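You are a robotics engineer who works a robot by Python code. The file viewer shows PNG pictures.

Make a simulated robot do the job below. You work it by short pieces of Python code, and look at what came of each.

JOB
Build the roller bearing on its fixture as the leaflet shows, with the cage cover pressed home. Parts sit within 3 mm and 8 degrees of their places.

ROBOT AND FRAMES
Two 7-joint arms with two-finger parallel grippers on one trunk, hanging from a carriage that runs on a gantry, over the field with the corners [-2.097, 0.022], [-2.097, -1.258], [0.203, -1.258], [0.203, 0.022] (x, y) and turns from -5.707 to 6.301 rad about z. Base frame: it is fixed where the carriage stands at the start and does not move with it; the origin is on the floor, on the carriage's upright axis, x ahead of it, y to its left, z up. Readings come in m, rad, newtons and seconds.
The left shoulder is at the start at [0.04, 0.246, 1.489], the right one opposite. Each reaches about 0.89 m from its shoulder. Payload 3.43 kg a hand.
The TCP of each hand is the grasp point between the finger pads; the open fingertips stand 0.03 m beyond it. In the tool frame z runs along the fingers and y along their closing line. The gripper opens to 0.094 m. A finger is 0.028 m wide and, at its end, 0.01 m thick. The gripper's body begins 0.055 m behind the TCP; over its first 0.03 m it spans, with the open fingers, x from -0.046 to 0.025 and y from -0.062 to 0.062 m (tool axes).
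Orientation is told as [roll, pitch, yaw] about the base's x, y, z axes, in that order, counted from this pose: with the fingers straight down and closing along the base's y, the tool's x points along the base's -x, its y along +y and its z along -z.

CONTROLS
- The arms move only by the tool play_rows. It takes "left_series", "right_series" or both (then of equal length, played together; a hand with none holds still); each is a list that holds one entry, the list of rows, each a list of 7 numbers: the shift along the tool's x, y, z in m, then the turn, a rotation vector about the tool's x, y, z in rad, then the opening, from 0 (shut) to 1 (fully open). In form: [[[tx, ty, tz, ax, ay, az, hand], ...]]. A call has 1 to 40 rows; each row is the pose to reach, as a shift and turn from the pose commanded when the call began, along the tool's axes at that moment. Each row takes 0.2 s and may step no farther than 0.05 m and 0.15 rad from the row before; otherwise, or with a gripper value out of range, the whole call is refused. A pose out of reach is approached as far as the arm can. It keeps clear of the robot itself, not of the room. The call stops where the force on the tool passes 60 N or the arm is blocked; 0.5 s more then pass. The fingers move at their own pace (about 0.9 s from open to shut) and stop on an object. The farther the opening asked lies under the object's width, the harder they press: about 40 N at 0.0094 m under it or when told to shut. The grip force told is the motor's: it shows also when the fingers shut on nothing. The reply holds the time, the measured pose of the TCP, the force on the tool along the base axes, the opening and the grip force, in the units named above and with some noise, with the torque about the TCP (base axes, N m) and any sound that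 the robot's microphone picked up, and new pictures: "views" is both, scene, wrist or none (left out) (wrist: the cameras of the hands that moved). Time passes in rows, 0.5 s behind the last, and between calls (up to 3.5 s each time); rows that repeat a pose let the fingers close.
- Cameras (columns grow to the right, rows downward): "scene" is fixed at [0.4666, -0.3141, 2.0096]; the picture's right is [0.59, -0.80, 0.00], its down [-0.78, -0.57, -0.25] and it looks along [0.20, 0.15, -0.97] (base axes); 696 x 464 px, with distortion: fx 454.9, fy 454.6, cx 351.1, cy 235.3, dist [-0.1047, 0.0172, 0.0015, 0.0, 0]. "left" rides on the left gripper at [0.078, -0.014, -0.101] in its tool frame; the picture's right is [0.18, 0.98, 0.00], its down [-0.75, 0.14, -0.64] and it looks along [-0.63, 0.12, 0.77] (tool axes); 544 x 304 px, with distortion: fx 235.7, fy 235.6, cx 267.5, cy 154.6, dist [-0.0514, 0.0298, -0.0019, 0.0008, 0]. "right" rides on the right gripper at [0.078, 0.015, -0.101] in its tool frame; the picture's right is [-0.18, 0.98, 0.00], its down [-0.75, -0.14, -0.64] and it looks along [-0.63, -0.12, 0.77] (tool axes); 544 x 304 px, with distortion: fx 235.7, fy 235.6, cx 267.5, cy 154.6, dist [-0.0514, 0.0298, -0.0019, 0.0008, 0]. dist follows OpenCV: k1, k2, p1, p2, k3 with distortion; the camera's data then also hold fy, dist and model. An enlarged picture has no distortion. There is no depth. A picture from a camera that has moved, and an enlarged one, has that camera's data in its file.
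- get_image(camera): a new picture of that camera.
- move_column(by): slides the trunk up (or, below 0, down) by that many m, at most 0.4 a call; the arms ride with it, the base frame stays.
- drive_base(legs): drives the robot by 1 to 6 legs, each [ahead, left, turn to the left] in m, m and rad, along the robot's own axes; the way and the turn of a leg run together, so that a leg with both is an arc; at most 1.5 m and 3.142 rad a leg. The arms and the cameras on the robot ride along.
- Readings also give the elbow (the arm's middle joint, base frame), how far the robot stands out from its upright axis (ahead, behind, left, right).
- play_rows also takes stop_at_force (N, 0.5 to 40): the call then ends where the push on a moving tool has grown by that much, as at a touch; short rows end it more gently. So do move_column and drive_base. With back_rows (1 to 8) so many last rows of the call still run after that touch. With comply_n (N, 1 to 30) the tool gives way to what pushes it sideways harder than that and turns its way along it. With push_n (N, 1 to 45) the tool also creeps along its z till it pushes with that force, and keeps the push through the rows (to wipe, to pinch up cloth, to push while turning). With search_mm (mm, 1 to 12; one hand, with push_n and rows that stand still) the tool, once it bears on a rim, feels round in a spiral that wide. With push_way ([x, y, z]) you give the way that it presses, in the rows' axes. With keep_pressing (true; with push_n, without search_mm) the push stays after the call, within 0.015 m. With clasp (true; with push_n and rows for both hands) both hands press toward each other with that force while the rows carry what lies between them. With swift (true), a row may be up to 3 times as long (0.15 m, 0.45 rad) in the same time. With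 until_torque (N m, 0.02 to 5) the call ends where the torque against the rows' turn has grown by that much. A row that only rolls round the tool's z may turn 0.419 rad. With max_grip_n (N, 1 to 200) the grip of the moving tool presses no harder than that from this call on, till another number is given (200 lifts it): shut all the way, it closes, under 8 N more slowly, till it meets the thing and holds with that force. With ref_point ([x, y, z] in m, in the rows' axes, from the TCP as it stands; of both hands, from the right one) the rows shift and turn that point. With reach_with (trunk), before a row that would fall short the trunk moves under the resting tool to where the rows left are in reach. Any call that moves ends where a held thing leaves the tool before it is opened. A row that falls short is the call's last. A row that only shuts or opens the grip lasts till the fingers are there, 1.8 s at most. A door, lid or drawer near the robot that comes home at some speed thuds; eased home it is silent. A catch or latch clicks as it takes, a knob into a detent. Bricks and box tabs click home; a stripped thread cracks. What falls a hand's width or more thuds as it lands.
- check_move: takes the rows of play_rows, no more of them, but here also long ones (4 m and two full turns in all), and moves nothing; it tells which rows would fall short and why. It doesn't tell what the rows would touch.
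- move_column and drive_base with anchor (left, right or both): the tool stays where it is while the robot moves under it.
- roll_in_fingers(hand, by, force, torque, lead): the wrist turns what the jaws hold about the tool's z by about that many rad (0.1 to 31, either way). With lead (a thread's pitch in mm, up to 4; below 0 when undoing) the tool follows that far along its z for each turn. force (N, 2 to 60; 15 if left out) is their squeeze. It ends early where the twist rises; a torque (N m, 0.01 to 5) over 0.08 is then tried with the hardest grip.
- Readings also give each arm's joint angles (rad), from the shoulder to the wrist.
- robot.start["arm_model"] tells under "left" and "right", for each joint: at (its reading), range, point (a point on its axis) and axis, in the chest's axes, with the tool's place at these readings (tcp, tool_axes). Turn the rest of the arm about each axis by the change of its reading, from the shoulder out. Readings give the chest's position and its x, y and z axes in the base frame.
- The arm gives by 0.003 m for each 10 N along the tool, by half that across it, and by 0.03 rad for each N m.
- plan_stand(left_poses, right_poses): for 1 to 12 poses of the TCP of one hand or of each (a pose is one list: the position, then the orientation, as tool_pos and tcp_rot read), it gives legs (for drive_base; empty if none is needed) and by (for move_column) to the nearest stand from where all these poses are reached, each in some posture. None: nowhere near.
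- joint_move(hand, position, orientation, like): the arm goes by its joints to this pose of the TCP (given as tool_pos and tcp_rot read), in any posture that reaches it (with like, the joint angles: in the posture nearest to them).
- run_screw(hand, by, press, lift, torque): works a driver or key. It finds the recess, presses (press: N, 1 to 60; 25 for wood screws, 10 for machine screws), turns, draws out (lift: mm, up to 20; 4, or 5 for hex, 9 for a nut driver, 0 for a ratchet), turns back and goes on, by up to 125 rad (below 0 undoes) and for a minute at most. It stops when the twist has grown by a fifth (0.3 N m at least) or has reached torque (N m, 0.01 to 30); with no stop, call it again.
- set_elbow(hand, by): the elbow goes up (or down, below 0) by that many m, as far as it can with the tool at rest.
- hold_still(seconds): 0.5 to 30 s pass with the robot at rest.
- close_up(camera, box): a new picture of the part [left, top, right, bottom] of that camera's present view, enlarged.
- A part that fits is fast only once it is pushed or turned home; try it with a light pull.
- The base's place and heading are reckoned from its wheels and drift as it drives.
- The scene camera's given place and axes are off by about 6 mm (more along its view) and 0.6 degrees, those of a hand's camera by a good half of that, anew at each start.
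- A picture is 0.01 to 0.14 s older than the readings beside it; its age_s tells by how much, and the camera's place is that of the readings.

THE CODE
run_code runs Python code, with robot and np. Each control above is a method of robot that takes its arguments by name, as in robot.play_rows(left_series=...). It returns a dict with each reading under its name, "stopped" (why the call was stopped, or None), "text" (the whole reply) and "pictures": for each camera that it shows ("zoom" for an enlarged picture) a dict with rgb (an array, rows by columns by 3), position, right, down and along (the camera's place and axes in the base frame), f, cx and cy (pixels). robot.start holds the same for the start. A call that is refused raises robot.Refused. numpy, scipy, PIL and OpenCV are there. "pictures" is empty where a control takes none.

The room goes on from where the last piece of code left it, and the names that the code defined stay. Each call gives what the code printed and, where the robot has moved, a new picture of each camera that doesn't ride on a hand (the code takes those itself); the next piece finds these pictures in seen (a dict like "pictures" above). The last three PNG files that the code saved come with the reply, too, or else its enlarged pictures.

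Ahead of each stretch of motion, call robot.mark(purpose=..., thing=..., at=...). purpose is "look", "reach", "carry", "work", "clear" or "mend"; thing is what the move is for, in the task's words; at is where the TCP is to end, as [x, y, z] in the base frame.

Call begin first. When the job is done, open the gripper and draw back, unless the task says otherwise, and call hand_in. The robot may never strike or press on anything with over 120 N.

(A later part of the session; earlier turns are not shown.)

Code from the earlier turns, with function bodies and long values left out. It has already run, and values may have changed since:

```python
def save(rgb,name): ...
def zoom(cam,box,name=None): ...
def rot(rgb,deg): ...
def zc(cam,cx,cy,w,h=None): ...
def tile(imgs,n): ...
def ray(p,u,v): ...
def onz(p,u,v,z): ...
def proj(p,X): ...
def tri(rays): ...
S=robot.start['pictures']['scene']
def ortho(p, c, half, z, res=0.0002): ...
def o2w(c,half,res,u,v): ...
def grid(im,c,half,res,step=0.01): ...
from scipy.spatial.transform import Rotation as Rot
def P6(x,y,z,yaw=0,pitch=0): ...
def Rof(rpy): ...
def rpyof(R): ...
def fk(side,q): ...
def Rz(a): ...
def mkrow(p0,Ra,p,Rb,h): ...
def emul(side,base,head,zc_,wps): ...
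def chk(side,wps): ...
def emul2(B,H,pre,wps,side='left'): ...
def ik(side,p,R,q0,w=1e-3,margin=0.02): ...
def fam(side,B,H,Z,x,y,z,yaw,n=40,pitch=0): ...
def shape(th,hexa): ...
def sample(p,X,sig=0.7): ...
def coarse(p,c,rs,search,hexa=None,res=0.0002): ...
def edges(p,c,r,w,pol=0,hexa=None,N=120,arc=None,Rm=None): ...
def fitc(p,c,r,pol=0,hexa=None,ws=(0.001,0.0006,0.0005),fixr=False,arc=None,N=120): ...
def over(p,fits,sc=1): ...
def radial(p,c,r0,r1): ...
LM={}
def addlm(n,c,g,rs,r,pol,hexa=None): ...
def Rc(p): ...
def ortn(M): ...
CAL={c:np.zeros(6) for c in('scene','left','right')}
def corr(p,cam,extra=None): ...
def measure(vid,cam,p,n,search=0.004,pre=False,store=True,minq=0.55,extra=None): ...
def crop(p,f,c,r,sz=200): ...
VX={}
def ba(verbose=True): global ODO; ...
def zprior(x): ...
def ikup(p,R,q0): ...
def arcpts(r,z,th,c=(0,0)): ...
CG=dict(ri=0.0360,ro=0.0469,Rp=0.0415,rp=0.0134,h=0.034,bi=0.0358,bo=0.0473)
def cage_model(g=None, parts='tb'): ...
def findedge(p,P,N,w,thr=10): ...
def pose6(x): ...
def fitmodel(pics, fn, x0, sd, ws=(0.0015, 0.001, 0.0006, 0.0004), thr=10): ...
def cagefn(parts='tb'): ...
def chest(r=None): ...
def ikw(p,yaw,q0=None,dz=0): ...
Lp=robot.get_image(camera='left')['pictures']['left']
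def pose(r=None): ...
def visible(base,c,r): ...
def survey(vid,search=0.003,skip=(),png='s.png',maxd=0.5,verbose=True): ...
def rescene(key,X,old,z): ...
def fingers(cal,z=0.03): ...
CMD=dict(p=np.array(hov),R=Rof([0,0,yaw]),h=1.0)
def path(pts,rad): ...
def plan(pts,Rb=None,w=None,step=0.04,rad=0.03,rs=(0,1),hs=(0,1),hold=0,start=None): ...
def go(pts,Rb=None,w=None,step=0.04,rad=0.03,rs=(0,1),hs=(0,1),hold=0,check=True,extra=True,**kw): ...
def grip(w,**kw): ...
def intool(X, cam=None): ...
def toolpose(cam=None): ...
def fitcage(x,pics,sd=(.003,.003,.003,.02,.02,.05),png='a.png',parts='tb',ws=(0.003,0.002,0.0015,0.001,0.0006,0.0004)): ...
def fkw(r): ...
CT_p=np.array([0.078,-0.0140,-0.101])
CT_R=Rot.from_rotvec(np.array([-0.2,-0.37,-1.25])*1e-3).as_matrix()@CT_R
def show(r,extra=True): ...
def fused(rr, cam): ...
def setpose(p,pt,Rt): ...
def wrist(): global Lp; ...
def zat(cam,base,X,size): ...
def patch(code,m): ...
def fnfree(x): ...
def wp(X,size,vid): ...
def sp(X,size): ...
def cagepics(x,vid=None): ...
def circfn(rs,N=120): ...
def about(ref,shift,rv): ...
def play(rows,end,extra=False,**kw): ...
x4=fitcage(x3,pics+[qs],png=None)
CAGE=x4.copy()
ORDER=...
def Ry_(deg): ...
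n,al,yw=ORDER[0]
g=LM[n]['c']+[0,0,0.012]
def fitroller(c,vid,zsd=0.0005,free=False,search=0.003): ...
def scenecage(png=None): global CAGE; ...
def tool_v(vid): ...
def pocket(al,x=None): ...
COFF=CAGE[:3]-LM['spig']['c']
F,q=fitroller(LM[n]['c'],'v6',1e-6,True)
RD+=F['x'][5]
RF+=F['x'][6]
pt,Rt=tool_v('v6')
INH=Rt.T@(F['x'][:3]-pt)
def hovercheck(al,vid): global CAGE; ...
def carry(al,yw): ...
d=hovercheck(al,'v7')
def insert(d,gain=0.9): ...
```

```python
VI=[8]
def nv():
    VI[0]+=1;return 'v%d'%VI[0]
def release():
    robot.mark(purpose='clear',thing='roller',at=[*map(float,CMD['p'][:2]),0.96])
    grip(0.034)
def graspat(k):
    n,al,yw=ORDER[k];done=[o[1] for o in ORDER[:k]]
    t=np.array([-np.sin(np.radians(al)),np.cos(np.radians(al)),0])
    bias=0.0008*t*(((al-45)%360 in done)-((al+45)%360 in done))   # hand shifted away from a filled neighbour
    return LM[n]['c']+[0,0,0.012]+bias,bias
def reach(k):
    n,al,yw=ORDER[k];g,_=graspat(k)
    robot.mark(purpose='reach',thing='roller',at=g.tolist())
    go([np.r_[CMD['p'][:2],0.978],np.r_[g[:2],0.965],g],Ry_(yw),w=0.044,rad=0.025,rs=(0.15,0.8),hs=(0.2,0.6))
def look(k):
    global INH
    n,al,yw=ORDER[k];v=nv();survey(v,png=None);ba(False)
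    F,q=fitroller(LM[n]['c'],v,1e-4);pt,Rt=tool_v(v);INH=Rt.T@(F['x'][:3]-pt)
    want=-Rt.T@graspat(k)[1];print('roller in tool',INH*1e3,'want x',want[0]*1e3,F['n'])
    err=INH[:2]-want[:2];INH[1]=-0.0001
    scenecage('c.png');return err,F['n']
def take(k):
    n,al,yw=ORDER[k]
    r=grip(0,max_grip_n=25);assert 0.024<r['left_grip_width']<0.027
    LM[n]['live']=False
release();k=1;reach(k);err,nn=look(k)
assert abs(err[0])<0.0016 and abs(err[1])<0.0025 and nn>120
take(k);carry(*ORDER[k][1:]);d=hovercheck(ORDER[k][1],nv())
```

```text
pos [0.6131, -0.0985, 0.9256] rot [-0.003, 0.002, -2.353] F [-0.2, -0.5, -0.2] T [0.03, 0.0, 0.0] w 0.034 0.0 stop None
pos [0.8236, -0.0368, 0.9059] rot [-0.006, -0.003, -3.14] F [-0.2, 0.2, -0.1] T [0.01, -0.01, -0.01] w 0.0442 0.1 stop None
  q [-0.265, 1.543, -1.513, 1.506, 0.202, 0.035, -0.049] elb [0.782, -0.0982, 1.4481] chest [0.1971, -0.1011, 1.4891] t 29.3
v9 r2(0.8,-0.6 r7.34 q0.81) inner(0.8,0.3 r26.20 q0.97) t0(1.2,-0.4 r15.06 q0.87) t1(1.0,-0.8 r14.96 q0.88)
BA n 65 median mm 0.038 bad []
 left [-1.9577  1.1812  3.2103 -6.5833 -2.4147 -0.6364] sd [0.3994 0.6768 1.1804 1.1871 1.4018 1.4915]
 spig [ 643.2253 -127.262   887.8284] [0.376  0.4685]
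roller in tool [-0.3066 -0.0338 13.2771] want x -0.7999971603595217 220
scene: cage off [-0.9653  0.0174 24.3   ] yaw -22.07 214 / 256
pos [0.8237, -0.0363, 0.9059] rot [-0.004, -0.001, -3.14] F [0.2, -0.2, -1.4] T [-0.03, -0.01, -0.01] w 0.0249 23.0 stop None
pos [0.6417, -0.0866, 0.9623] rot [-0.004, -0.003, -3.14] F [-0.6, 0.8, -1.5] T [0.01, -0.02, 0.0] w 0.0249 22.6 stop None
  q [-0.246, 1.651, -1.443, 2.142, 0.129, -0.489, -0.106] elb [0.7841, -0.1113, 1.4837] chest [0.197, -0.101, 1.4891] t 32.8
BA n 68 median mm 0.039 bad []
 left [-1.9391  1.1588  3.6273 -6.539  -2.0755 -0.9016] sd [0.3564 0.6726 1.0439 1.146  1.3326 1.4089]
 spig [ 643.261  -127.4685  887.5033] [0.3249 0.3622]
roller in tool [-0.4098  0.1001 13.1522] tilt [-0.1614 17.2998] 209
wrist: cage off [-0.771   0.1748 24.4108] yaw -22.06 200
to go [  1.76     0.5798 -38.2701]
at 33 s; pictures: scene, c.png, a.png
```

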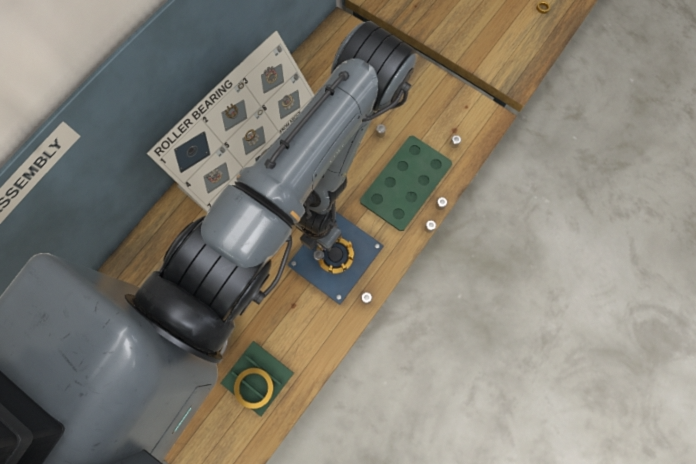

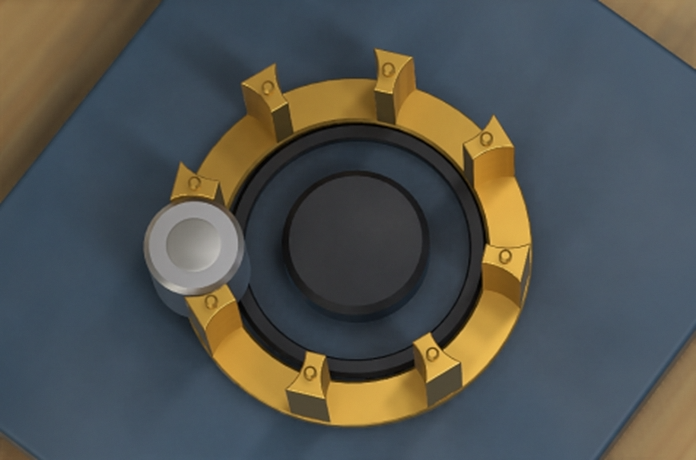

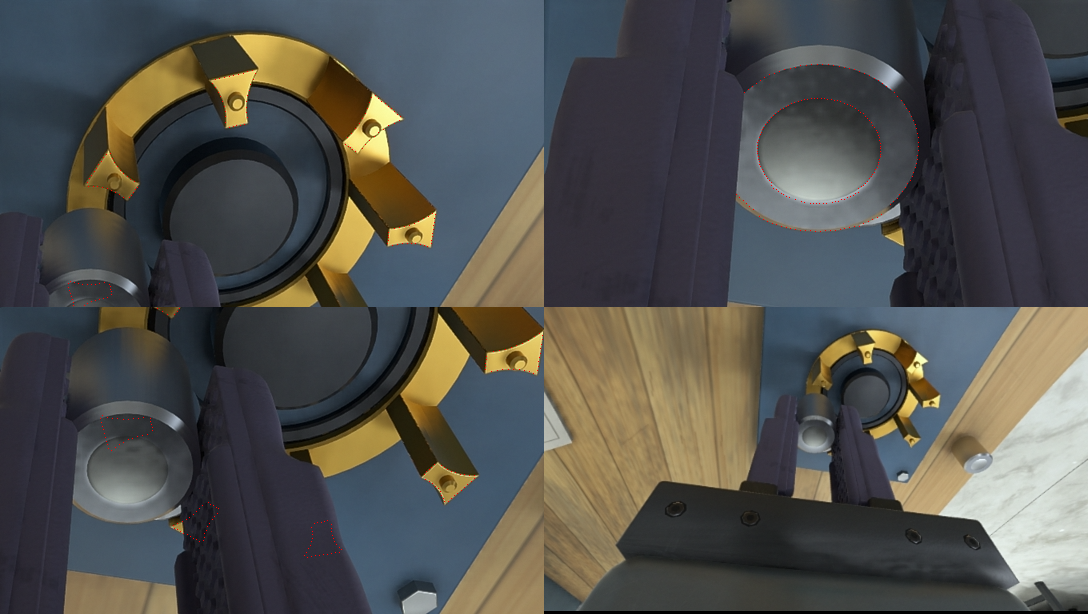

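```python
print(CMD['p'])
insert(d,0.85)
d2=hovercheck(ORDER[k][1],nv())
def chkpath(segs,dz=0):
    # segs: list of (point, yawdeg); coarse rows
    rows=[mkrow(CMD['p'],CMD['R'],np.array(p)+[0,0,dz],Ry_(y),CMD['h']) for p,y in segs]
    return robot.check_move(left_series=[rows])['text']
for kk in (2,3,4):
    n,al,yw=ORDER[kk];g,_=graspat(kk);t=pocket(al)
    for dz in (0,0.06,0.1,0.14,0.2,0.24):
        print(n,dz,chkpath([(np.r_[CMD['p'][:2],0.975],-180),(np.r_[g[:2],max(0.965,g[2]+dz)],yw),(g+[0,0,dz],yw),(np.r_[g[:2],max(0.965,g[2]+dz)],yw),(np.r_[t[:2],0.98],yw),(np.r_[t[:2],0.925],yw)])[:150])
```

```text
[ 0.6423 -0.0859  0.9628]
pos [0.6419, -0.0843, 0.9244] rot [-0.006, -0.003, -3.14] F [-1.1, 0.4, 2.4] T [0.0, 0.0, -0.02] w 0.0249 23.3 stop None
BA n 71 median mm 0.038 bad []
 left [-1.9404  1.1819  3.3615 -6.4817 -2.2362 -0.735 ] sd [0.334  0.6715 0.9869 1.1256 1.2993 1.3803]
 spig [ 643.2603 -127.3226  887.7166] [0.2987 0.3137]
roller in tool [-0.3701  0.1004 13.3317] tilt [-0.2221 -0.1151] 210
wrist: cage off [-0.7557  0.3065 24.3631] yaw -22.17 249
to go [-0.1768 -0.7504 -0.3327]
r4 0 every row is in reach
r4 0.06 every row is in reach
r4 0.1 every row is in reach
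r4 0.14 every row is in reach
r4 0.2 every row is in reach
r4 0.24 every row is in reach
r3 0 left hand would fall short: row 3 (row 3: the arm is stretched; short by 0.011 m and 0.0 rad; another posture of the arm reaches the last pose; with r
r3 0.06 every row is in reach
r3 0.1 every row is in reach
r3 0.14 every row is in reach
r3 0.2 every row is in reach
r3 0.24 every row is in reach
r5 0 left hand would fall short: row 2, 3, 4 (row 2: the arm is stretched; short by 0.04 m and 0.14 rad; another posture of the arm reaches the last pose; 
r5 0.06 left hand would fall short: row 2, 3, 4 (row 2: the arm is stretched; short by 0.04 m and 0.14 rad; another posture of the arm reaches the last pose; 
r5 0.1 left hand would fall short: row 2, 3, 4 (row 2: the arm is stretched; short by 0.022 m and 0.07 rad; another posture of the arm reaches the last pose;
r5 0.14 left hand would fall short: row 2 (row 2: the arm is stretched; short by 0.004 m and 0.017 rad; another posture of the arm reaches the last pose; with
r5 0.2 every row is in reach
r5 0.24 every row is in reach
at 35 s; pictures: scene, a.png
```

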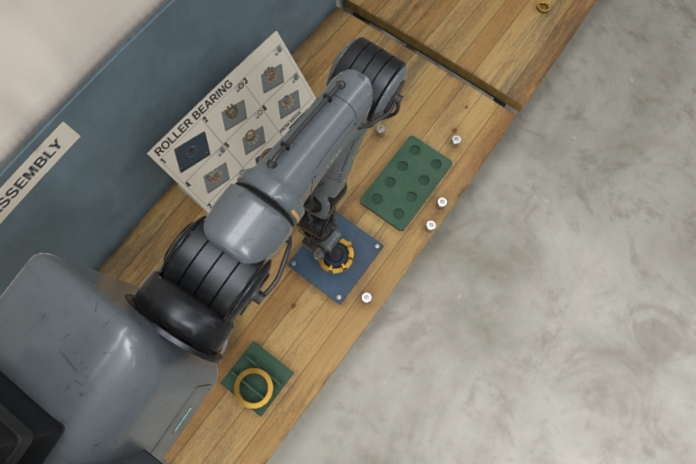

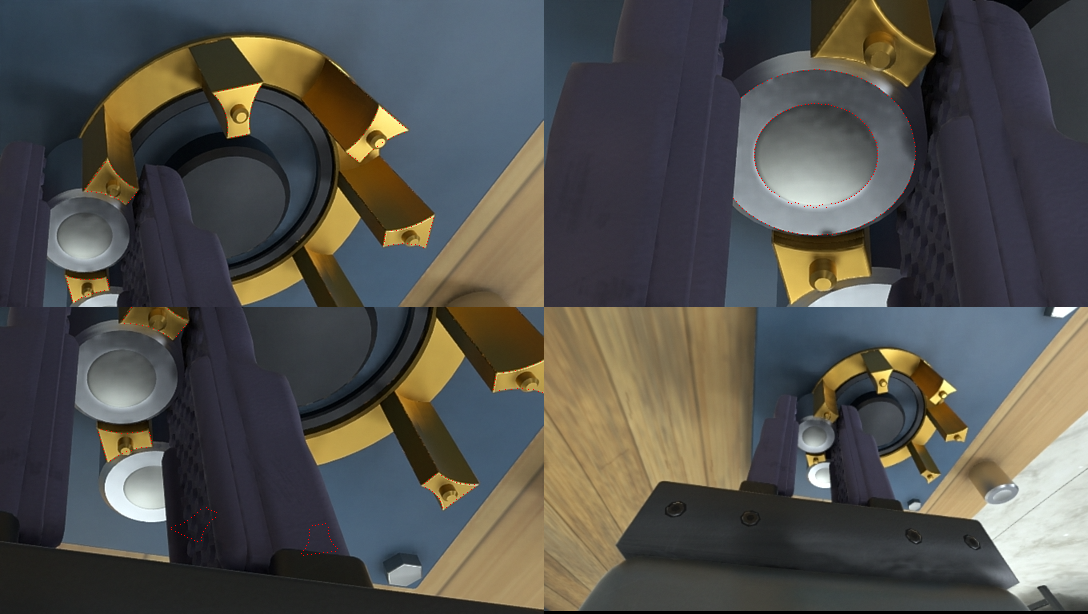

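```python
def column(by):
    r=show(robot.move_column(by=by));CMD['p']=CMD['p']+[0,0,by];return r
release();k=2;n,al,yw=ORDER[k];g,_=graspat(k)
robot.mark(purpose='reach',thing='roller',at=g.tolist())
go([np.r_[CMD['p'][:2],0.978],g+[0,0,0.07]],Ry_(yw),w=0.044,rad=0.025,rs=(0.15,0.9),hs=(0.2,0.6))
column(-0.07)
err,nn=look(k)
t=pocket(al);print(CMD['p'],chkpath([(np.r_[g[:2],0.965],yw),(np.r_[t[:2],0.98],yw),(np.r_[t[:2],0.925],yw)]))
```

```text
pos [0.6441, -0.0859, 0.9243] rot [-0.004, -0.001, -3.14] F [0.8, -0.2, 0.1] T [0.02, 0.0, 0.01] w 0.0341 0.1 stop None
pos [1.0036, -0.0157, 0.9745] rot [0.001, -0.003, 2.352] F [1.1, -0.3, -0.2] T [-0.01, 0.04, -0.01] w 0.0431 0.2 stop None
  q [-0.384, 1.494, -1.501, 0.89, 0.374, 0.574, -0.642] elb [0.776, -0.0899, 1.4313] chest [0.1971, -0.1011, 1.4891] t 39.3
pos [1.0033, -0.0152, 0.9052] rot [-0.001, -0.001, 2.353] F [0.6, -0.4, -0.7] T [-0.02, -0.01, 0.0] w 0.0431 0.0 stop None
  q [-0.379, 1.494, -1.51, 0.888, 0.379, 0.574, -0.639] elb [0.7792, -0.0897, 1.3643] chest [0.1969, -0.1009, 1.4186] t 40.6
v12 r4(-1.2,0.1 r7.12 q1.00) t0(-1.4,0.3 r14.93 q0.79) t2(-1.3,0.3 r14.94 q0.95) t4(-1.2,0.2 r14.99 q0.93)
BA n 75 median mm 0.040 bad []
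 left [-2.106   1.274   3.3968 -6.1957 -1.7702 -1.182 ] sd [0.3109 0.6678 0.9721 1.0708 1.1587 1.2144]
 spig [ 643.1734 -127.2263  887.8634] [0.2818 0.2961]
roller in tool [-1.7386  0.5935 13.305 ] want x -0.7999961923311769 233
scene: cage off [-0.8924  0.0754 24.3   ] yaw -22.14 209 / 256
[ 1.0034 -0.0148  0.9038] every row is in reach
at 41 s; pictures: scene, c.png
```

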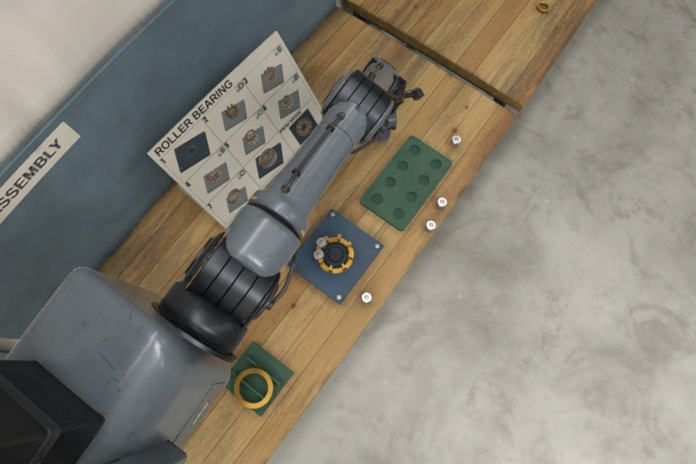

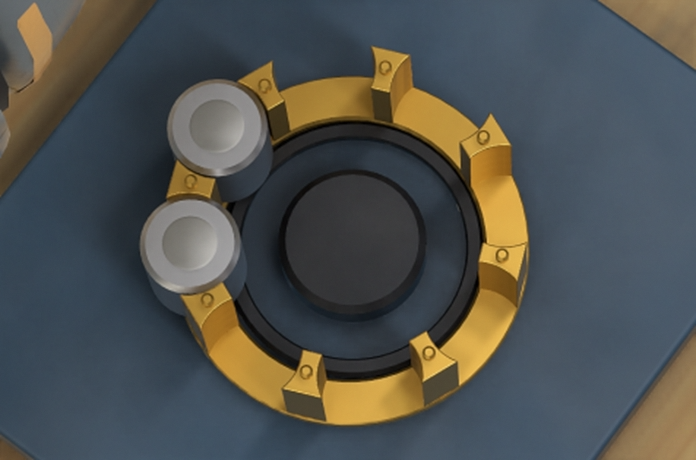

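```python
take(k);carry(*ORDER[k][1:]);d=hovercheck(ORDER[k][1],nv());print(CMD['p'])
```

```text
pos [1.0031, -0.0151, 0.9053] rot [-0.001, -0.001, 2.353] F [0.2, -0.1, -0.4] T [0.05, 0.0, 0.01] w 0.0251 22.1 stop None
pos [0.6716, -0.0999, 0.9631] rot [-0.001, -0.001, 2.352] F [-0.3, 0.3, -1.2] T [0.02, -0.02, 0.03] w 0.0251 21.5 stop None
  q [-0.368, 1.913, -1.347, 2.274, 0.168, -0.375, -0.833] elb [0.7781, -0.1477, 1.4971] chest [0.1976, -0.1001, 1.4192] t 44.9
BA n 79 median mm 0.036 bad []
 left [-2.1193  1.2544  3.3843 -6.3892 -1.7777 -1.2531] sd [0.2795 0.6638 0.9133 1.0013 1.0849 1.1225]
 spig [ 643.1578 -127.2344  887.8329] [0.2415 0.2423]
roller in tool [-1.4229  0.0035 13.4156] tilt [-1.2368  0.7054] 195
wrist: cage off [-0.714   0.1876 24.3704] yaw -22.17 202
to go [  0.4788   1.2464 -37.5977]
[ 0.6725 -0.099   0.9629]
at 45 s; pictures: scene, a.png
```

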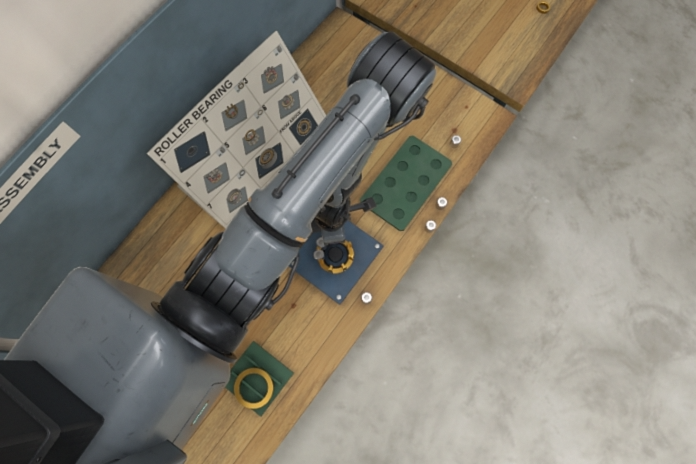

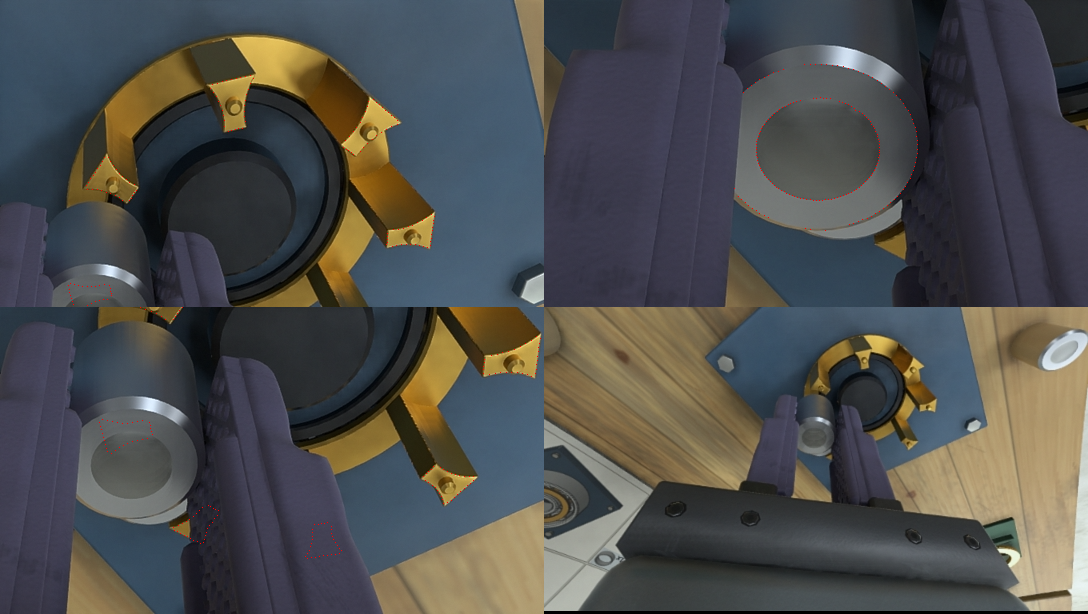

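```python
def seat(k,d,gain=0.65):
    insert(d,gain);d2=hovercheck(ORDER[k][1],nv())
    assert abs(d2[2])<0.001 and np.linalg.norm(d2[:2])<0.0012
    release()
seat(k,d)
k=3;reach(k);err,nn=look(k)
assert abs(err[0])<0.0016 and abs(err[1])<0.0025 and nn>120
take(k);carry(*ORDER[k][1:]);d=hovercheck(ORDER[k][1],nv());print(CMD['p'])
```

```text
pos [0.6727, -0.0988, 0.925] rot [-0.001, -0.001, 2.353] F [-0.4, 0.9, -0.8] T [0.03, 0.03, 0.05] w 0.0251 21.3 stop None
BA n 81 median mm 0.035 bad []
 left [-2.085   1.2534  3.33   -6.3637 -1.8542 -1.1052] sd [0.2643 0.6634 0.8869 0.9996 1.0623 1.0826]
 spig [ 643.199  -127.2067  887.8742] [0.2206 0.2156]
roller in tool [-1.3807  0.0288 13.3722] tilt [-2.6554  0.0135] 207
wrist: cage off [-0.6526  0.265  24.3681] yaw -22.13 223
to go [-0.136   0.1501 -0.3042]
pos [0.6727, -0.0988, 0.925] rot [-0.001, -0.001, 2.353] F [-1.3, -0.4, -0.1] T [0.02, 0.03, -0.01] w 0.0342 0.1 stop None
pos [1.0122, 0.0478, 0.9061] rot [0.001, -0.005, 1.571] F [0.5, 0.3, -0.9] T [0.02, -0.01, -0.03] w 0.0439 0.0 stop None
  q [-0.539, 1.272, -1.623, 0.487, 0.749, 0.625, -1.114] elb [0.7551, -0.0388, 1.3076] chest [0.1976, -0.1, 1.4192] t 51.4
v15 r3(-1.0,-0.2 r7.12 q0.98)
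BA n 82 median mm 0.035 bad []
 left [-2.1636  1.283   3.5445 -6.2543 -1.5402 -1.4368] sd [0.2419 0.663  0.8695 0.9966 0.9908 1.0037]
 spig [ 643.1284 -127.235   887.8024] [0.2145 0.2106]
roller in tool [-0.5574  1.6399 13.8497] want x -0.7999876193763465 240
scene: cage off [-0.8286  0.1562 24.3   ] yaw -22.12 228 / 256
pos [1.0136, 0.0488, 0.9065] rot [0.001, -0.005, 1.571] F [1.6, -0.4, 0.4] T [0.0, -0.04, -0.01] w 0.0249 23.3 stop None
pos [0.6815, -0.1283, 0.9628] rot [-0.001, -0.003, 1.57] F [0.0, -0.2, -0.3] T [0.01, 0.0, -0.01] w 0.0249 23.1 stop None
  q [-0.421, 1.943, -1.21, 2.26, 0.082, -0.349, -1.527] elb [0.7745, -0.1573, 1.5031] chest [0.1975, -0.1001, 1.4196] t 56.0
BA n 86 median mm 0.036 bad []
 left [-2.1486  1.2734  3.6669 -6.1767 -1.6001 -1.6672] sd [0.223  0.6602 0.8483 0.9146 0.9243 0.9426]
 spig [ 643.0871 -127.315   887.628 ] [0.1888 0.184 ]
roller in tool [-1.1578  0.0041 14.2127] tilt [-2.8948  0.7127] 209
wrist: cage off [-0.7133  0.0825 24.354 ] yaw -22.14 190
to go [  1.8142  -1.2178 -38.0362]
[ 0.6836 -0.1274  0.9634]
at 56 s; pictures: scene, c.png, a.png
```

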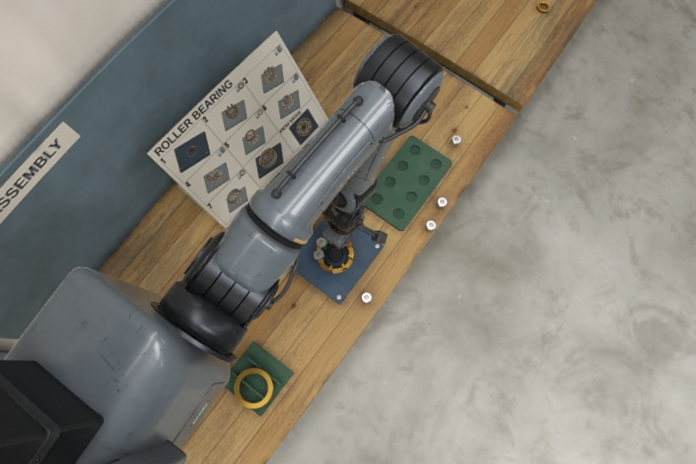

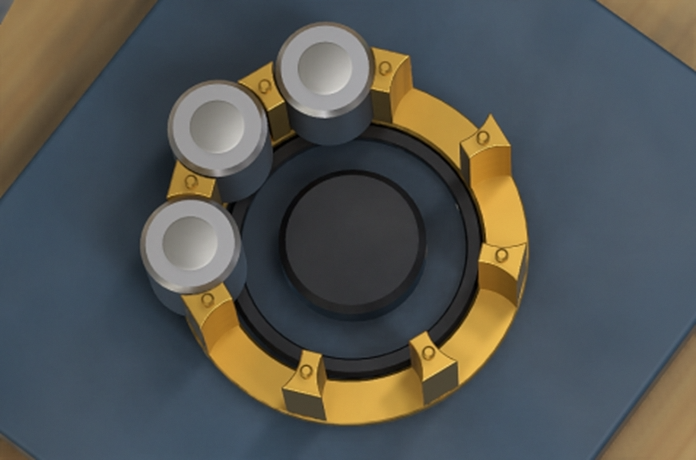

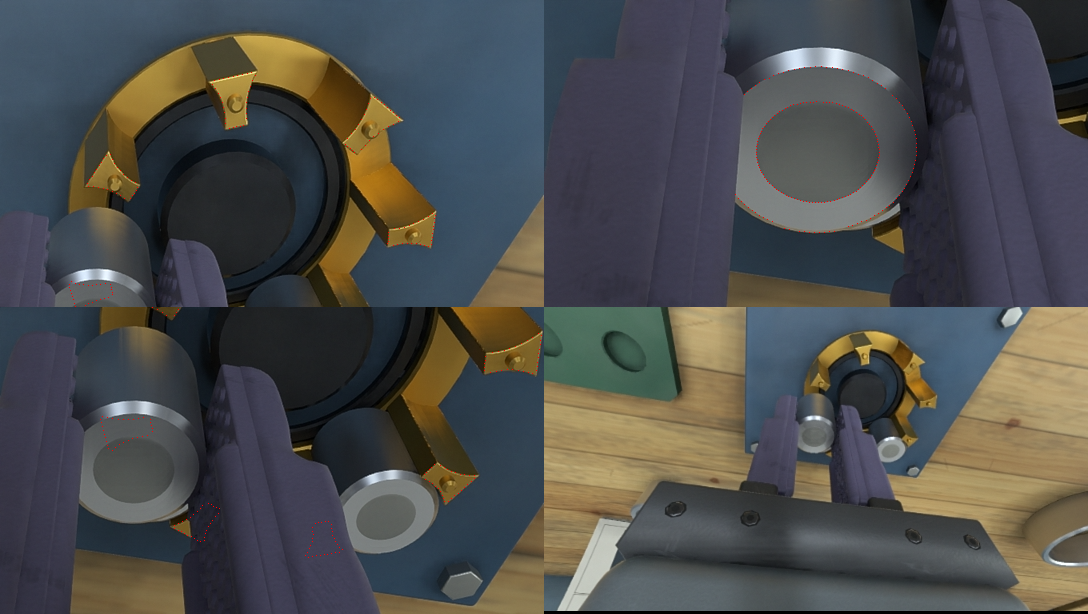

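```python
o,dd=ray(corr(S,'scene'),228,375);print('chest corner',[o+dd*(y-o[1])/dd[1] for y in (-0.2,-0.18,-0.16)])
seat(k,d,0.72)
k=4;n,al,yw=ORDER[k];g,_=graspat(k)
robot.mark(purpose='reach',thing='roller',at=g.tolist())
go([np.r_[CMD['p'][:2],0.978],g+[0,0,0.16]],Ry_(yw),w=0.044,rad=0.025,rs=(0.15,0.9),hs=(0.2,0.6))
print(CMD['p'])
```

```text
chest corner [array([ 0.3447, -0.2   ,  1.4081]), array([ 0.3257, -0.18  ,  1.3041]), array([ 0.3066, -0.16  ,  1.2001])]
pos [0.6844, -0.1302, 0.926] rot [-0.001, -0.003, 1.57] F [-0.4, 1.0, -0.1] T [0.0, 0.0, 0.01] w 0.0249 23.7 stop None
BA n 89 median mm 0.036 bad []
 left [-2.1422  1.2441  3.7812 -6.2718 -1.5251 -1.8527] sd [0.2157 0.6585 0.8364 0.8585 0.8993 0.9138]
 spig [ 643.062  -127.3807  887.5235] [0.1748 0.1689]
roller in tool [-1.1914  0.0328 14.2722] tilt [-4.8171  0.5617] 217
wrist: cage off [-0.7835 -0.171  24.3614] yaw -22.44 221
to go [-1.2822  0.0714 -0.4329]
Traceback (most recent call last):
  File "code40", line 3, in <module>
    seat(k,d,0.72)
    ~~~~^^^^^^^^^^
  File "code39", line 4, in seat
    assert abs(d2[2])<0.001 and np.linalg.norm(d2[:2])<0.0012
           ^^^^^^^^^^^^^^^^^^^^^^^^^^^^^^^^^^^^^^^^^^^^^^^^^^
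AssertionError
at 59 s; pictures: scene, a.png
```

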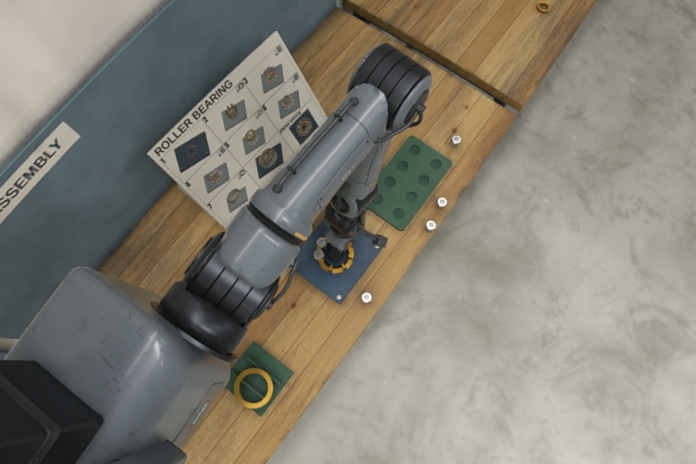

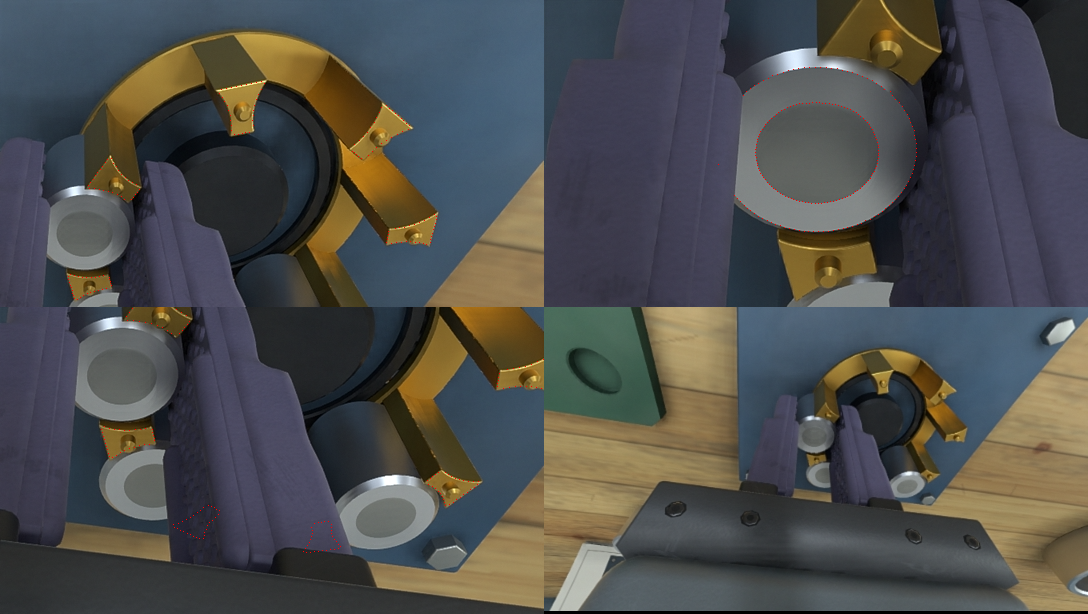

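```python
def seat(k,d,gain=0.45):
    insert(d,gain);d2=hovercheck(ORDER[k][1],nv())
    assert abs(d2[2])<0.001 and np.linalg.norm(d2[:2])<0.0014
    release()
release()
k=4;n,al,yw=ORDER[k];g,_=graspat(k)
robot.mark(purpose='reach',thing='roller',at=g.tolist())
go([np.r_[CMD['p'][:2],0.978],g+[0,0,0.16]],Ry_(yw),w=0.044,rad=0.025,rs=(0.15,0.9),hs=(0.2,0.6))
assert np.linalg.norm(pose()[0]-CMD['p'])<0.004
survey(nv(),png=None)
column(-0.16)
err,nn=look(k);save(over(Lp,[],2),'l.png')
```

```text
pos [0.6846, -0.1305, 0.9255] rot [-0.001, -0.003, 1.57] F [0.5, 0.4, 0.1] T [0.01, 0.0, 0.01] w 0.0339 0.1 stop None
pos [1.1, -0.2008, 1.0659] rot [0.001, -0.005, 1.572] F [0.0, -0.7, 0.1] T [0.0, 0.01, 0.02] w 0.043 0.0 stop None
  q [-0.949, 1.778, -0.586, 0.703, -0.056, 0.988, -1.501] elb [0.7821, -0.1662, 1.4292] chest [0.1976, -0.1, 1.4191] t 62.7
v18 r5(0.1,0.3 r7.13 q0.94) r6(0.4,0.3 r7.12 q0.97) r7(0.5,0.3 r7.13 q1.00) t0(0.5,0.1 r14.90 q0.97) t1(0.5,0.3 r14.91 q0.94) t2(0.5,0.1 r14.93 q0.93) t3(0.5,0.3 r14.92 q0.86) t4(0.4,-0.0 r14.94 q0.91) t5(0.6,-0.1 r15.04 q0.82) t7(0.4,0.1 r14.92 q0.85)
pos [1.0994, -0.2013, 0.9069] rot [-0.001, -0.003, 1.57] F [-0.1, 0.3, 0.0] T [-0.02, 0.0, 0.03] w 0.043 0.1 stop None
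  q [-0.929, 1.777, -0.581, 0.707, -0.098, 0.984, -1.538] elb [0.7829, -0.1638, 1.2675] chest [0.1967, -0.1004, 1.258] t 65.3
v19 r5(-0.8,0.3 r7.11 q0.97) t5(-0.5,0.4 r14.89 q0.97) t7(-0.5,0.3 r14.92 q0.94)
BA n 102 median mm 0.044 bad []
 left [-2.1634  1.2507  3.8059 -6.2683 -1.326  -2.1285] sd [0.2058 0.6558 0.8345 0.7728 0.7708 0.76  ]
 spig [ 643.0874 -127.357   887.5404] [0.1704 0.1663]
roller in tool [-1.5249  0.5896 14.5988] want x -0.7999930469915997 238
scene: cage off [-0.7567 -0.1042 24.3   ] yaw -22.50 102 / 256
at 65 s; pictures: scene, c.png, l.png
```

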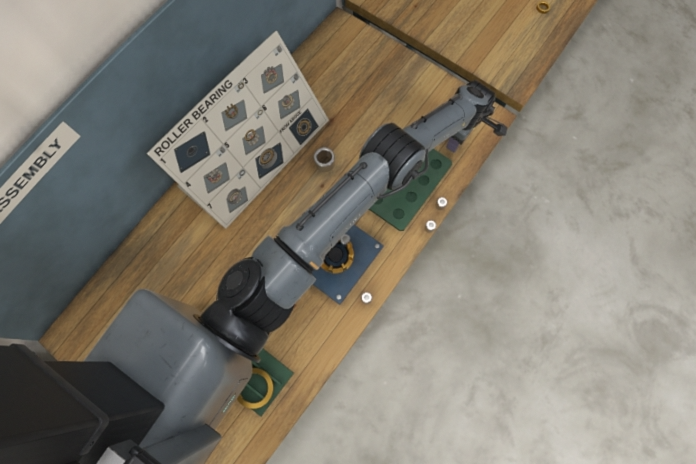

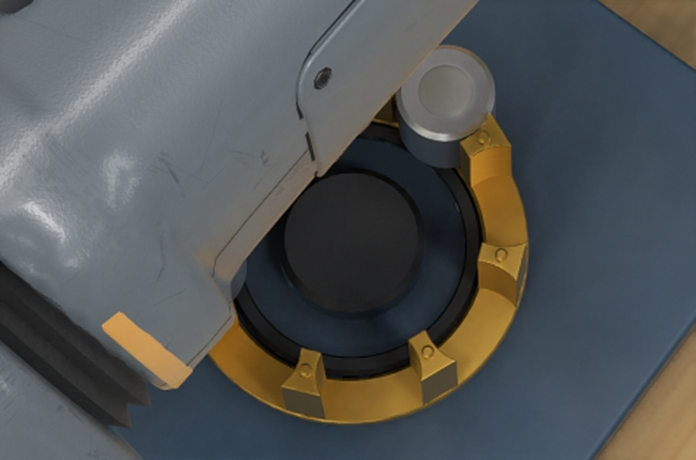

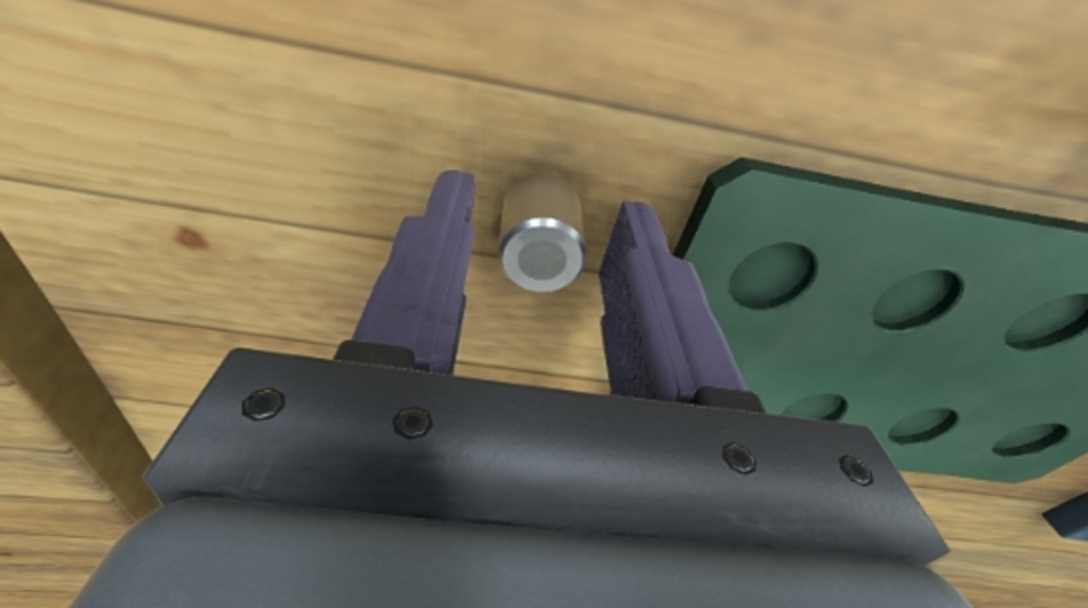

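```python
take(k)
t=pocket(al,np.r_[LM['spig']['c']+COFF,0,0,CAGE[5]])-[0,0,0.0006]-Ry_(yw)@INH
robot.mark(purpose='carry',thing='roller',at=t.tolist())
column(0.23)
go([np.r_[t[:2],0.99],t+[0,0,0.038]],Ry_(yw),rad=0.025)
d=hovercheck(al,nv());print(CMD['p'])
```

```text
pos [1.0998, -0.2019, 0.9065] rot [-0.001, -0.003, 1.57] F [1.0, -0.7, -0.5] T [-0.04, -0.01, 0.01] w 0.0252 21.6 stop None
pos [1.0985, -0.2021, 1.1356] rot [0.001, -0.003, 1.57] F [-0.4, -0.5, -1.8] T [0.04, -0.02, -0.01] w 0.0252 21.6 stop None
  q [-0.937, 1.78, -0.599, 0.71, -0.051, 0.983, -1.497] elb [0.7854, -0.1659, 1.4985] chest [0.1971, -0.1014, 1.4893] t 69.9
pos [0.5991, -0.1301, 0.9642] rot [-0.001, -0.003, 1.57] F [0.7, -0.2, -2.6] T [0.01, 0.0, 0.0] w 0.0252 21.9 stop None
  q [-0.407, 1.6, -1.119, 2.222, -0.059, -0.625, -1.581] elb [0.7883, -0.1109, 1.4657] chest [0.1971, -0.1013, 1.4894] t 73.5
BA n 104 median mm 0.043 bad []
 left [-2.2097  1.2303  4.0044 -6.377  -1.0621 -2.6301] sd [0.1931 0.6554 0.825  0.7691 0.7316 0.7269]
 spig [ 643.0114 -127.4658  887.3033] [0.1564 0.1533]
roller in tool [-1.8138  0.0723 14.536 ] tilt [ 0.8423 -0.1897] 206
wrist: cage off [-0.8457 -0.1789 24.3135] yaw -22.30 226
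to go [  1.1304  -0.8411 -40.0301]
[ 0.6008 -0.129   0.9638]
at 73 s; pictures: scene, a.png
```

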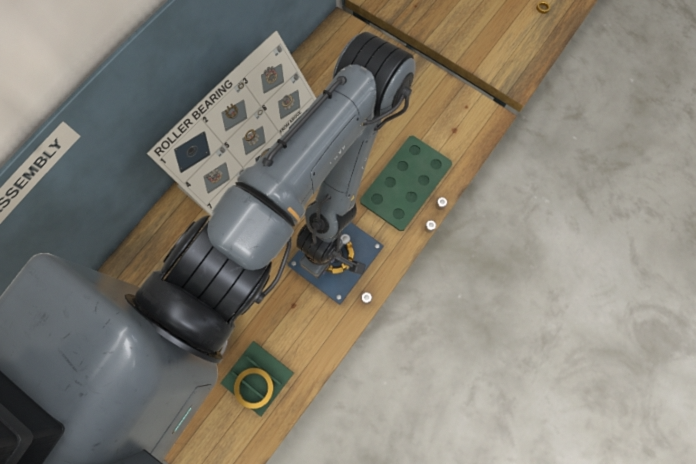

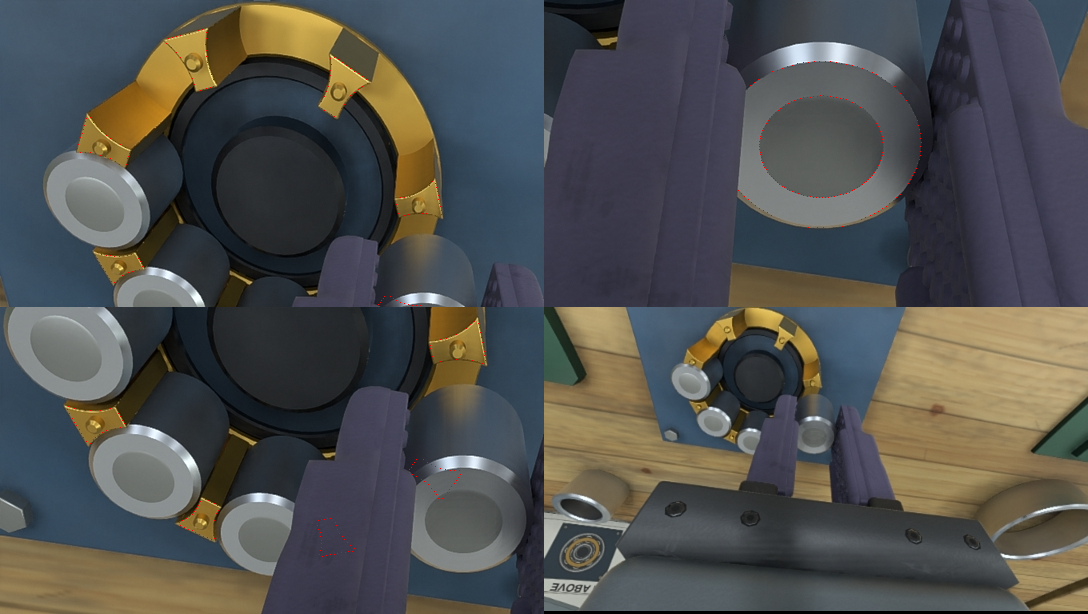

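```python
seat(k,d)
k=5;reach(k);err,nn=look(k)
assert abs(err[0])<0.0016 and abs(err[1])<0.0025 and nn>120
take(k);carry(*ORDER[k][1:]);d=hovercheck(ORDER[k][1],nv());print(CMD['p'])
```

```text
pos [0.601, -0.1288, 0.9258] rot [-0.001, -0.003, 1.57] F [0.2, 0.2, -0.4] T [-0.02, 0.01, 0.02] w 0.0252 21.4 stop None
BA n 106 median mm 0.042 bad []
 left [-2.1904  1.2295  3.9592 -6.3882 -1.1494 -2.5423] sd [0.1839 0.6553 0.8191 0.7659 0.7045 0.7067]
 spig [ 643.0327 -127.4413  887.3586] [0.1471 0.1445]
roller in tool [-1.783   0.0794 14.5038] tilt [-0.9681 -0.2465] 217
wrist: cage off [-0.8495 -0.0932 24.3638] yaw -22.35 249
to go [-0.8012 -0.192  -0.2962]
pos [0.601, -0.1288, 0.9258] rot [-0.001, -0.003, 1.57] F [-0.9, -0.8, 0.5] T [-0.01, 0.03, -0.01] w 0.0341 0.1 stop None
pos [0.6012, -0.2566, 0.9053] rot [-0.006, 0.0, 2.353] F [0.0, -0.7, -0.9] T [0.01, -0.01, -0.04] w 0.0447 0.1 stop None
  q [-0.143, 1.283, -0.887, 1.932, -0.635, -0.592, -0.665] elb [0.7609, -0.1132, 1.3678] chest [0.1972, -0.1013, 1.4894] t 79.4
v22 r1(-0.2,0.1 r7.15 q0.97)
BA n 107 median mm 0.041 bad []
 left [-2.19    1.229   3.9385 -6.3956 -1.1893 -2.4791] sd [0.178  0.6553 0.817  0.7656 0.6921 0.6821]
 spig [ 643.0278 -127.4325  887.3767] [0.1434 0.1413]
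roller in tool [-0.8952  0.5381 13.5746] want x -0.7999977010722803 230
scene: cage off [-0.7923 -0.0789 24.3   ] yaw -22.34 213 / 256
pos [0.6013, -0.2566, 0.9051] rot [-0.006, 0.0, 2.353] F [0.3, -0.3, -1.1] T [0.0, 0.0, 0.01] w 0.0247 22.7 stop None
pos [0.6137, -0.1589, 0.9649] rot [-0.006, 0.0, 2.353] F [0.9, -0.2, -1.1] T [0.01, 0.0, -0.04] w 0.0247 23.2 stop None
  q [-0.361, 1.607, -1.044, 2.194, -0.202, -0.585, -0.714] elb [0.785, -0.1177, 1.47] chest [0.1971, -0.1014, 1.4894] t 82.6
BA n 110 median mm 0.041 bad []
 left [-2.2233  1.2246  3.9541 -6.4296 -1.135  -2.5982] sd [0.1755 0.6551 0.8151 0.7613 0.6823 0.6683]
 spig [ 643.0046 -127.4548  887.3557] [0.1404 0.1382]
roller in tool [-1.1962 -0.006  13.4419] tilt [0.3042 2.7022] 204
wrist: cage off [-0.7279 -0.1022 24.3414] yaw -22.37 223
to go [ -0.0152   0.7254 -40.3215]
[ 0.6136 -0.1576  0.9627]
at 83 s; pictures: scene, c.png, a.png
```

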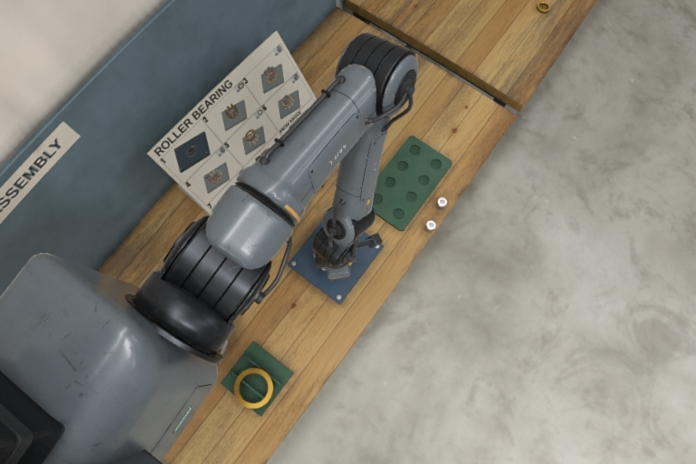

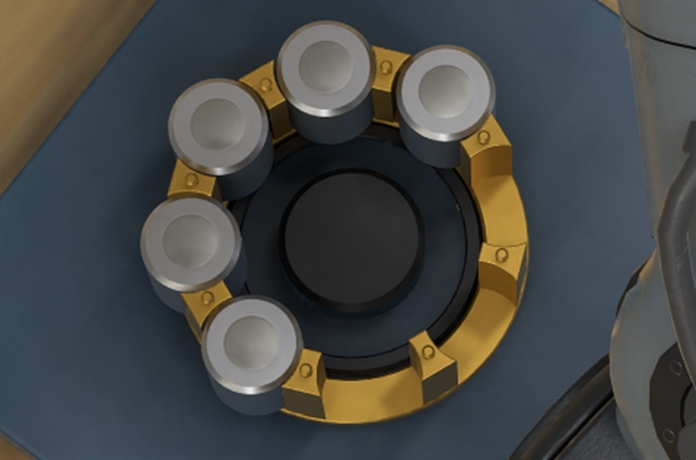

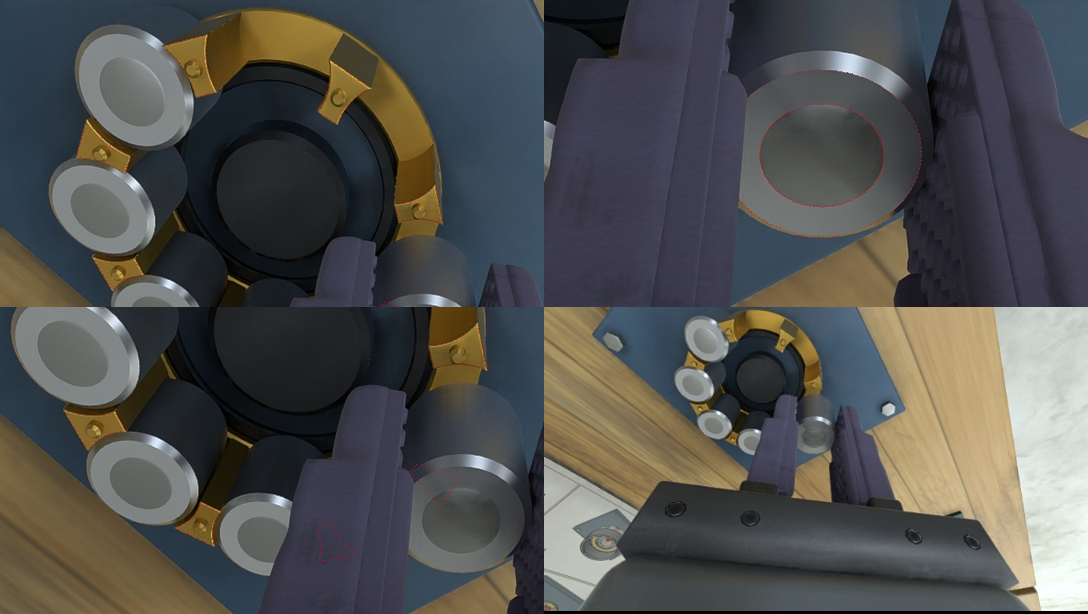

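```python
seat(k,d)
k=6;reach(k);err,nn=look(k)
assert abs(err[0])<0.0016 and abs(err[1])<0.0025 and nn>120
take(k);carry(*ORDER[k][1:]);d=hovercheck(ORDER[k][1],nv());print(CMD['p'])
```

```text
pos [0.6134, -0.1581, 0.9245] rot [-0.006, 0.0, 2.353] F [1.2, -1.1, 0.9] T [-0.03, -0.02, 0.0] w 0.0247 23.1 stop None
BA n 113 median mm 0.041 bad []
 left [-2.2424  1.2282  4.0157 -6.4146 -1.0234 -2.7547] sd [0.1727 0.655  0.8134 0.7584 0.672  0.6579]
 spig [ 643.0049 -127.489   887.3128] [0.138  0.1357]
roller in tool [-1.2146  0.0022 13.4368] tilt [ 0.2015 -0.4409] 214
wrist: cage off [-0.8874 -0.0167 24.3272] yaw -22.57 249
to go [ 0.2001 -0.3769 -0.3565]
pos [0.6137, -0.1576, 0.9235] rot [-0.006, 0.0, 2.353] F [-0.1, 0.4, -0.6] T [0.04, -0.03, 0.04] w 0.0341 0.0 stop None
pos [0.8526, -0.2818, 0.905] rot [-0.006, 0.002, -3.142] F [0.2, -0.8, -0.5] T [0.04, 0.01, 0.0] w 0.0438 0.0 stop None
  q [-0.079, 1.36, -0.803, 1.279, -0.674, 0.014, -0.258] elb [0.7715, -0.121, 1.396] chest [0.1972, -0.1013, 1.4894] t 88.7
v25 r7(-0.4,-0.3 r7.12 q0.94) t1(-0.5,-0.2 r14.95 q0.90)
BA n 115 median mm 0.042 bad []
 left [-2.2332  1.2278  3.9774 -6.4193 -1.1204 -2.603 ] sd [0.1674 0.6549 0.8109 0.755  0.6466 0.6293]
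 spig [ 643.0026 -127.4916  887.3437] [0.1378 0.1356]
roller in tool [-1.1902 -0.6424 13.4634] want x -0.7999991384027115 235
scene: cage off [-0.9451 -0.0328 24.3   ] yaw -22.54 217 / 256
pos [0.8528, -0.2818, 0.9052] rot [-0.006, 0.002, -3.142] F [0.1, 0.2, 1.0] T [-0.01, -0.03, -0.01] w 0.025 23.0 stop None
pos [0.6437, -0.1698, 0.9648] rot [-0.005, 0.002, 3.142] F [0.4, 0.2, -1.2] T [0.01, 0.05, -0.01] w 0.025 22.8 stop None
  q [-0.326, 1.646, -1.047, 2.142, -0.229, -0.49, 0.089] elb [0.7864, -0.1215, 1.4829] chest [0.1972, -0.1013, 1.4894] t 92.5
BA n 118 median mm 0.041 bad []
 left [-2.2366  1.2217  4.0048 -6.4876 -1.1013 -2.6834] sd [0.1649 0.6546 0.8099 0.7492 0.6361 0.6238]
 spig [ 643.0165 -127.4868  887.336 ] [0.1365 0.1343]
roller in tool [-1.2809 -0.0415 13.3786] tilt [ 5.2566 12.2138] 204
wrist: cage off [-0.8614  0.0733 24.3259] yaw -22.58 229
to go [  0.8892   0.8477 -40.465 ]
[ 0.6432 -0.169   0.9625]
at 92 s; pictures: scene, c.png, a.png
```

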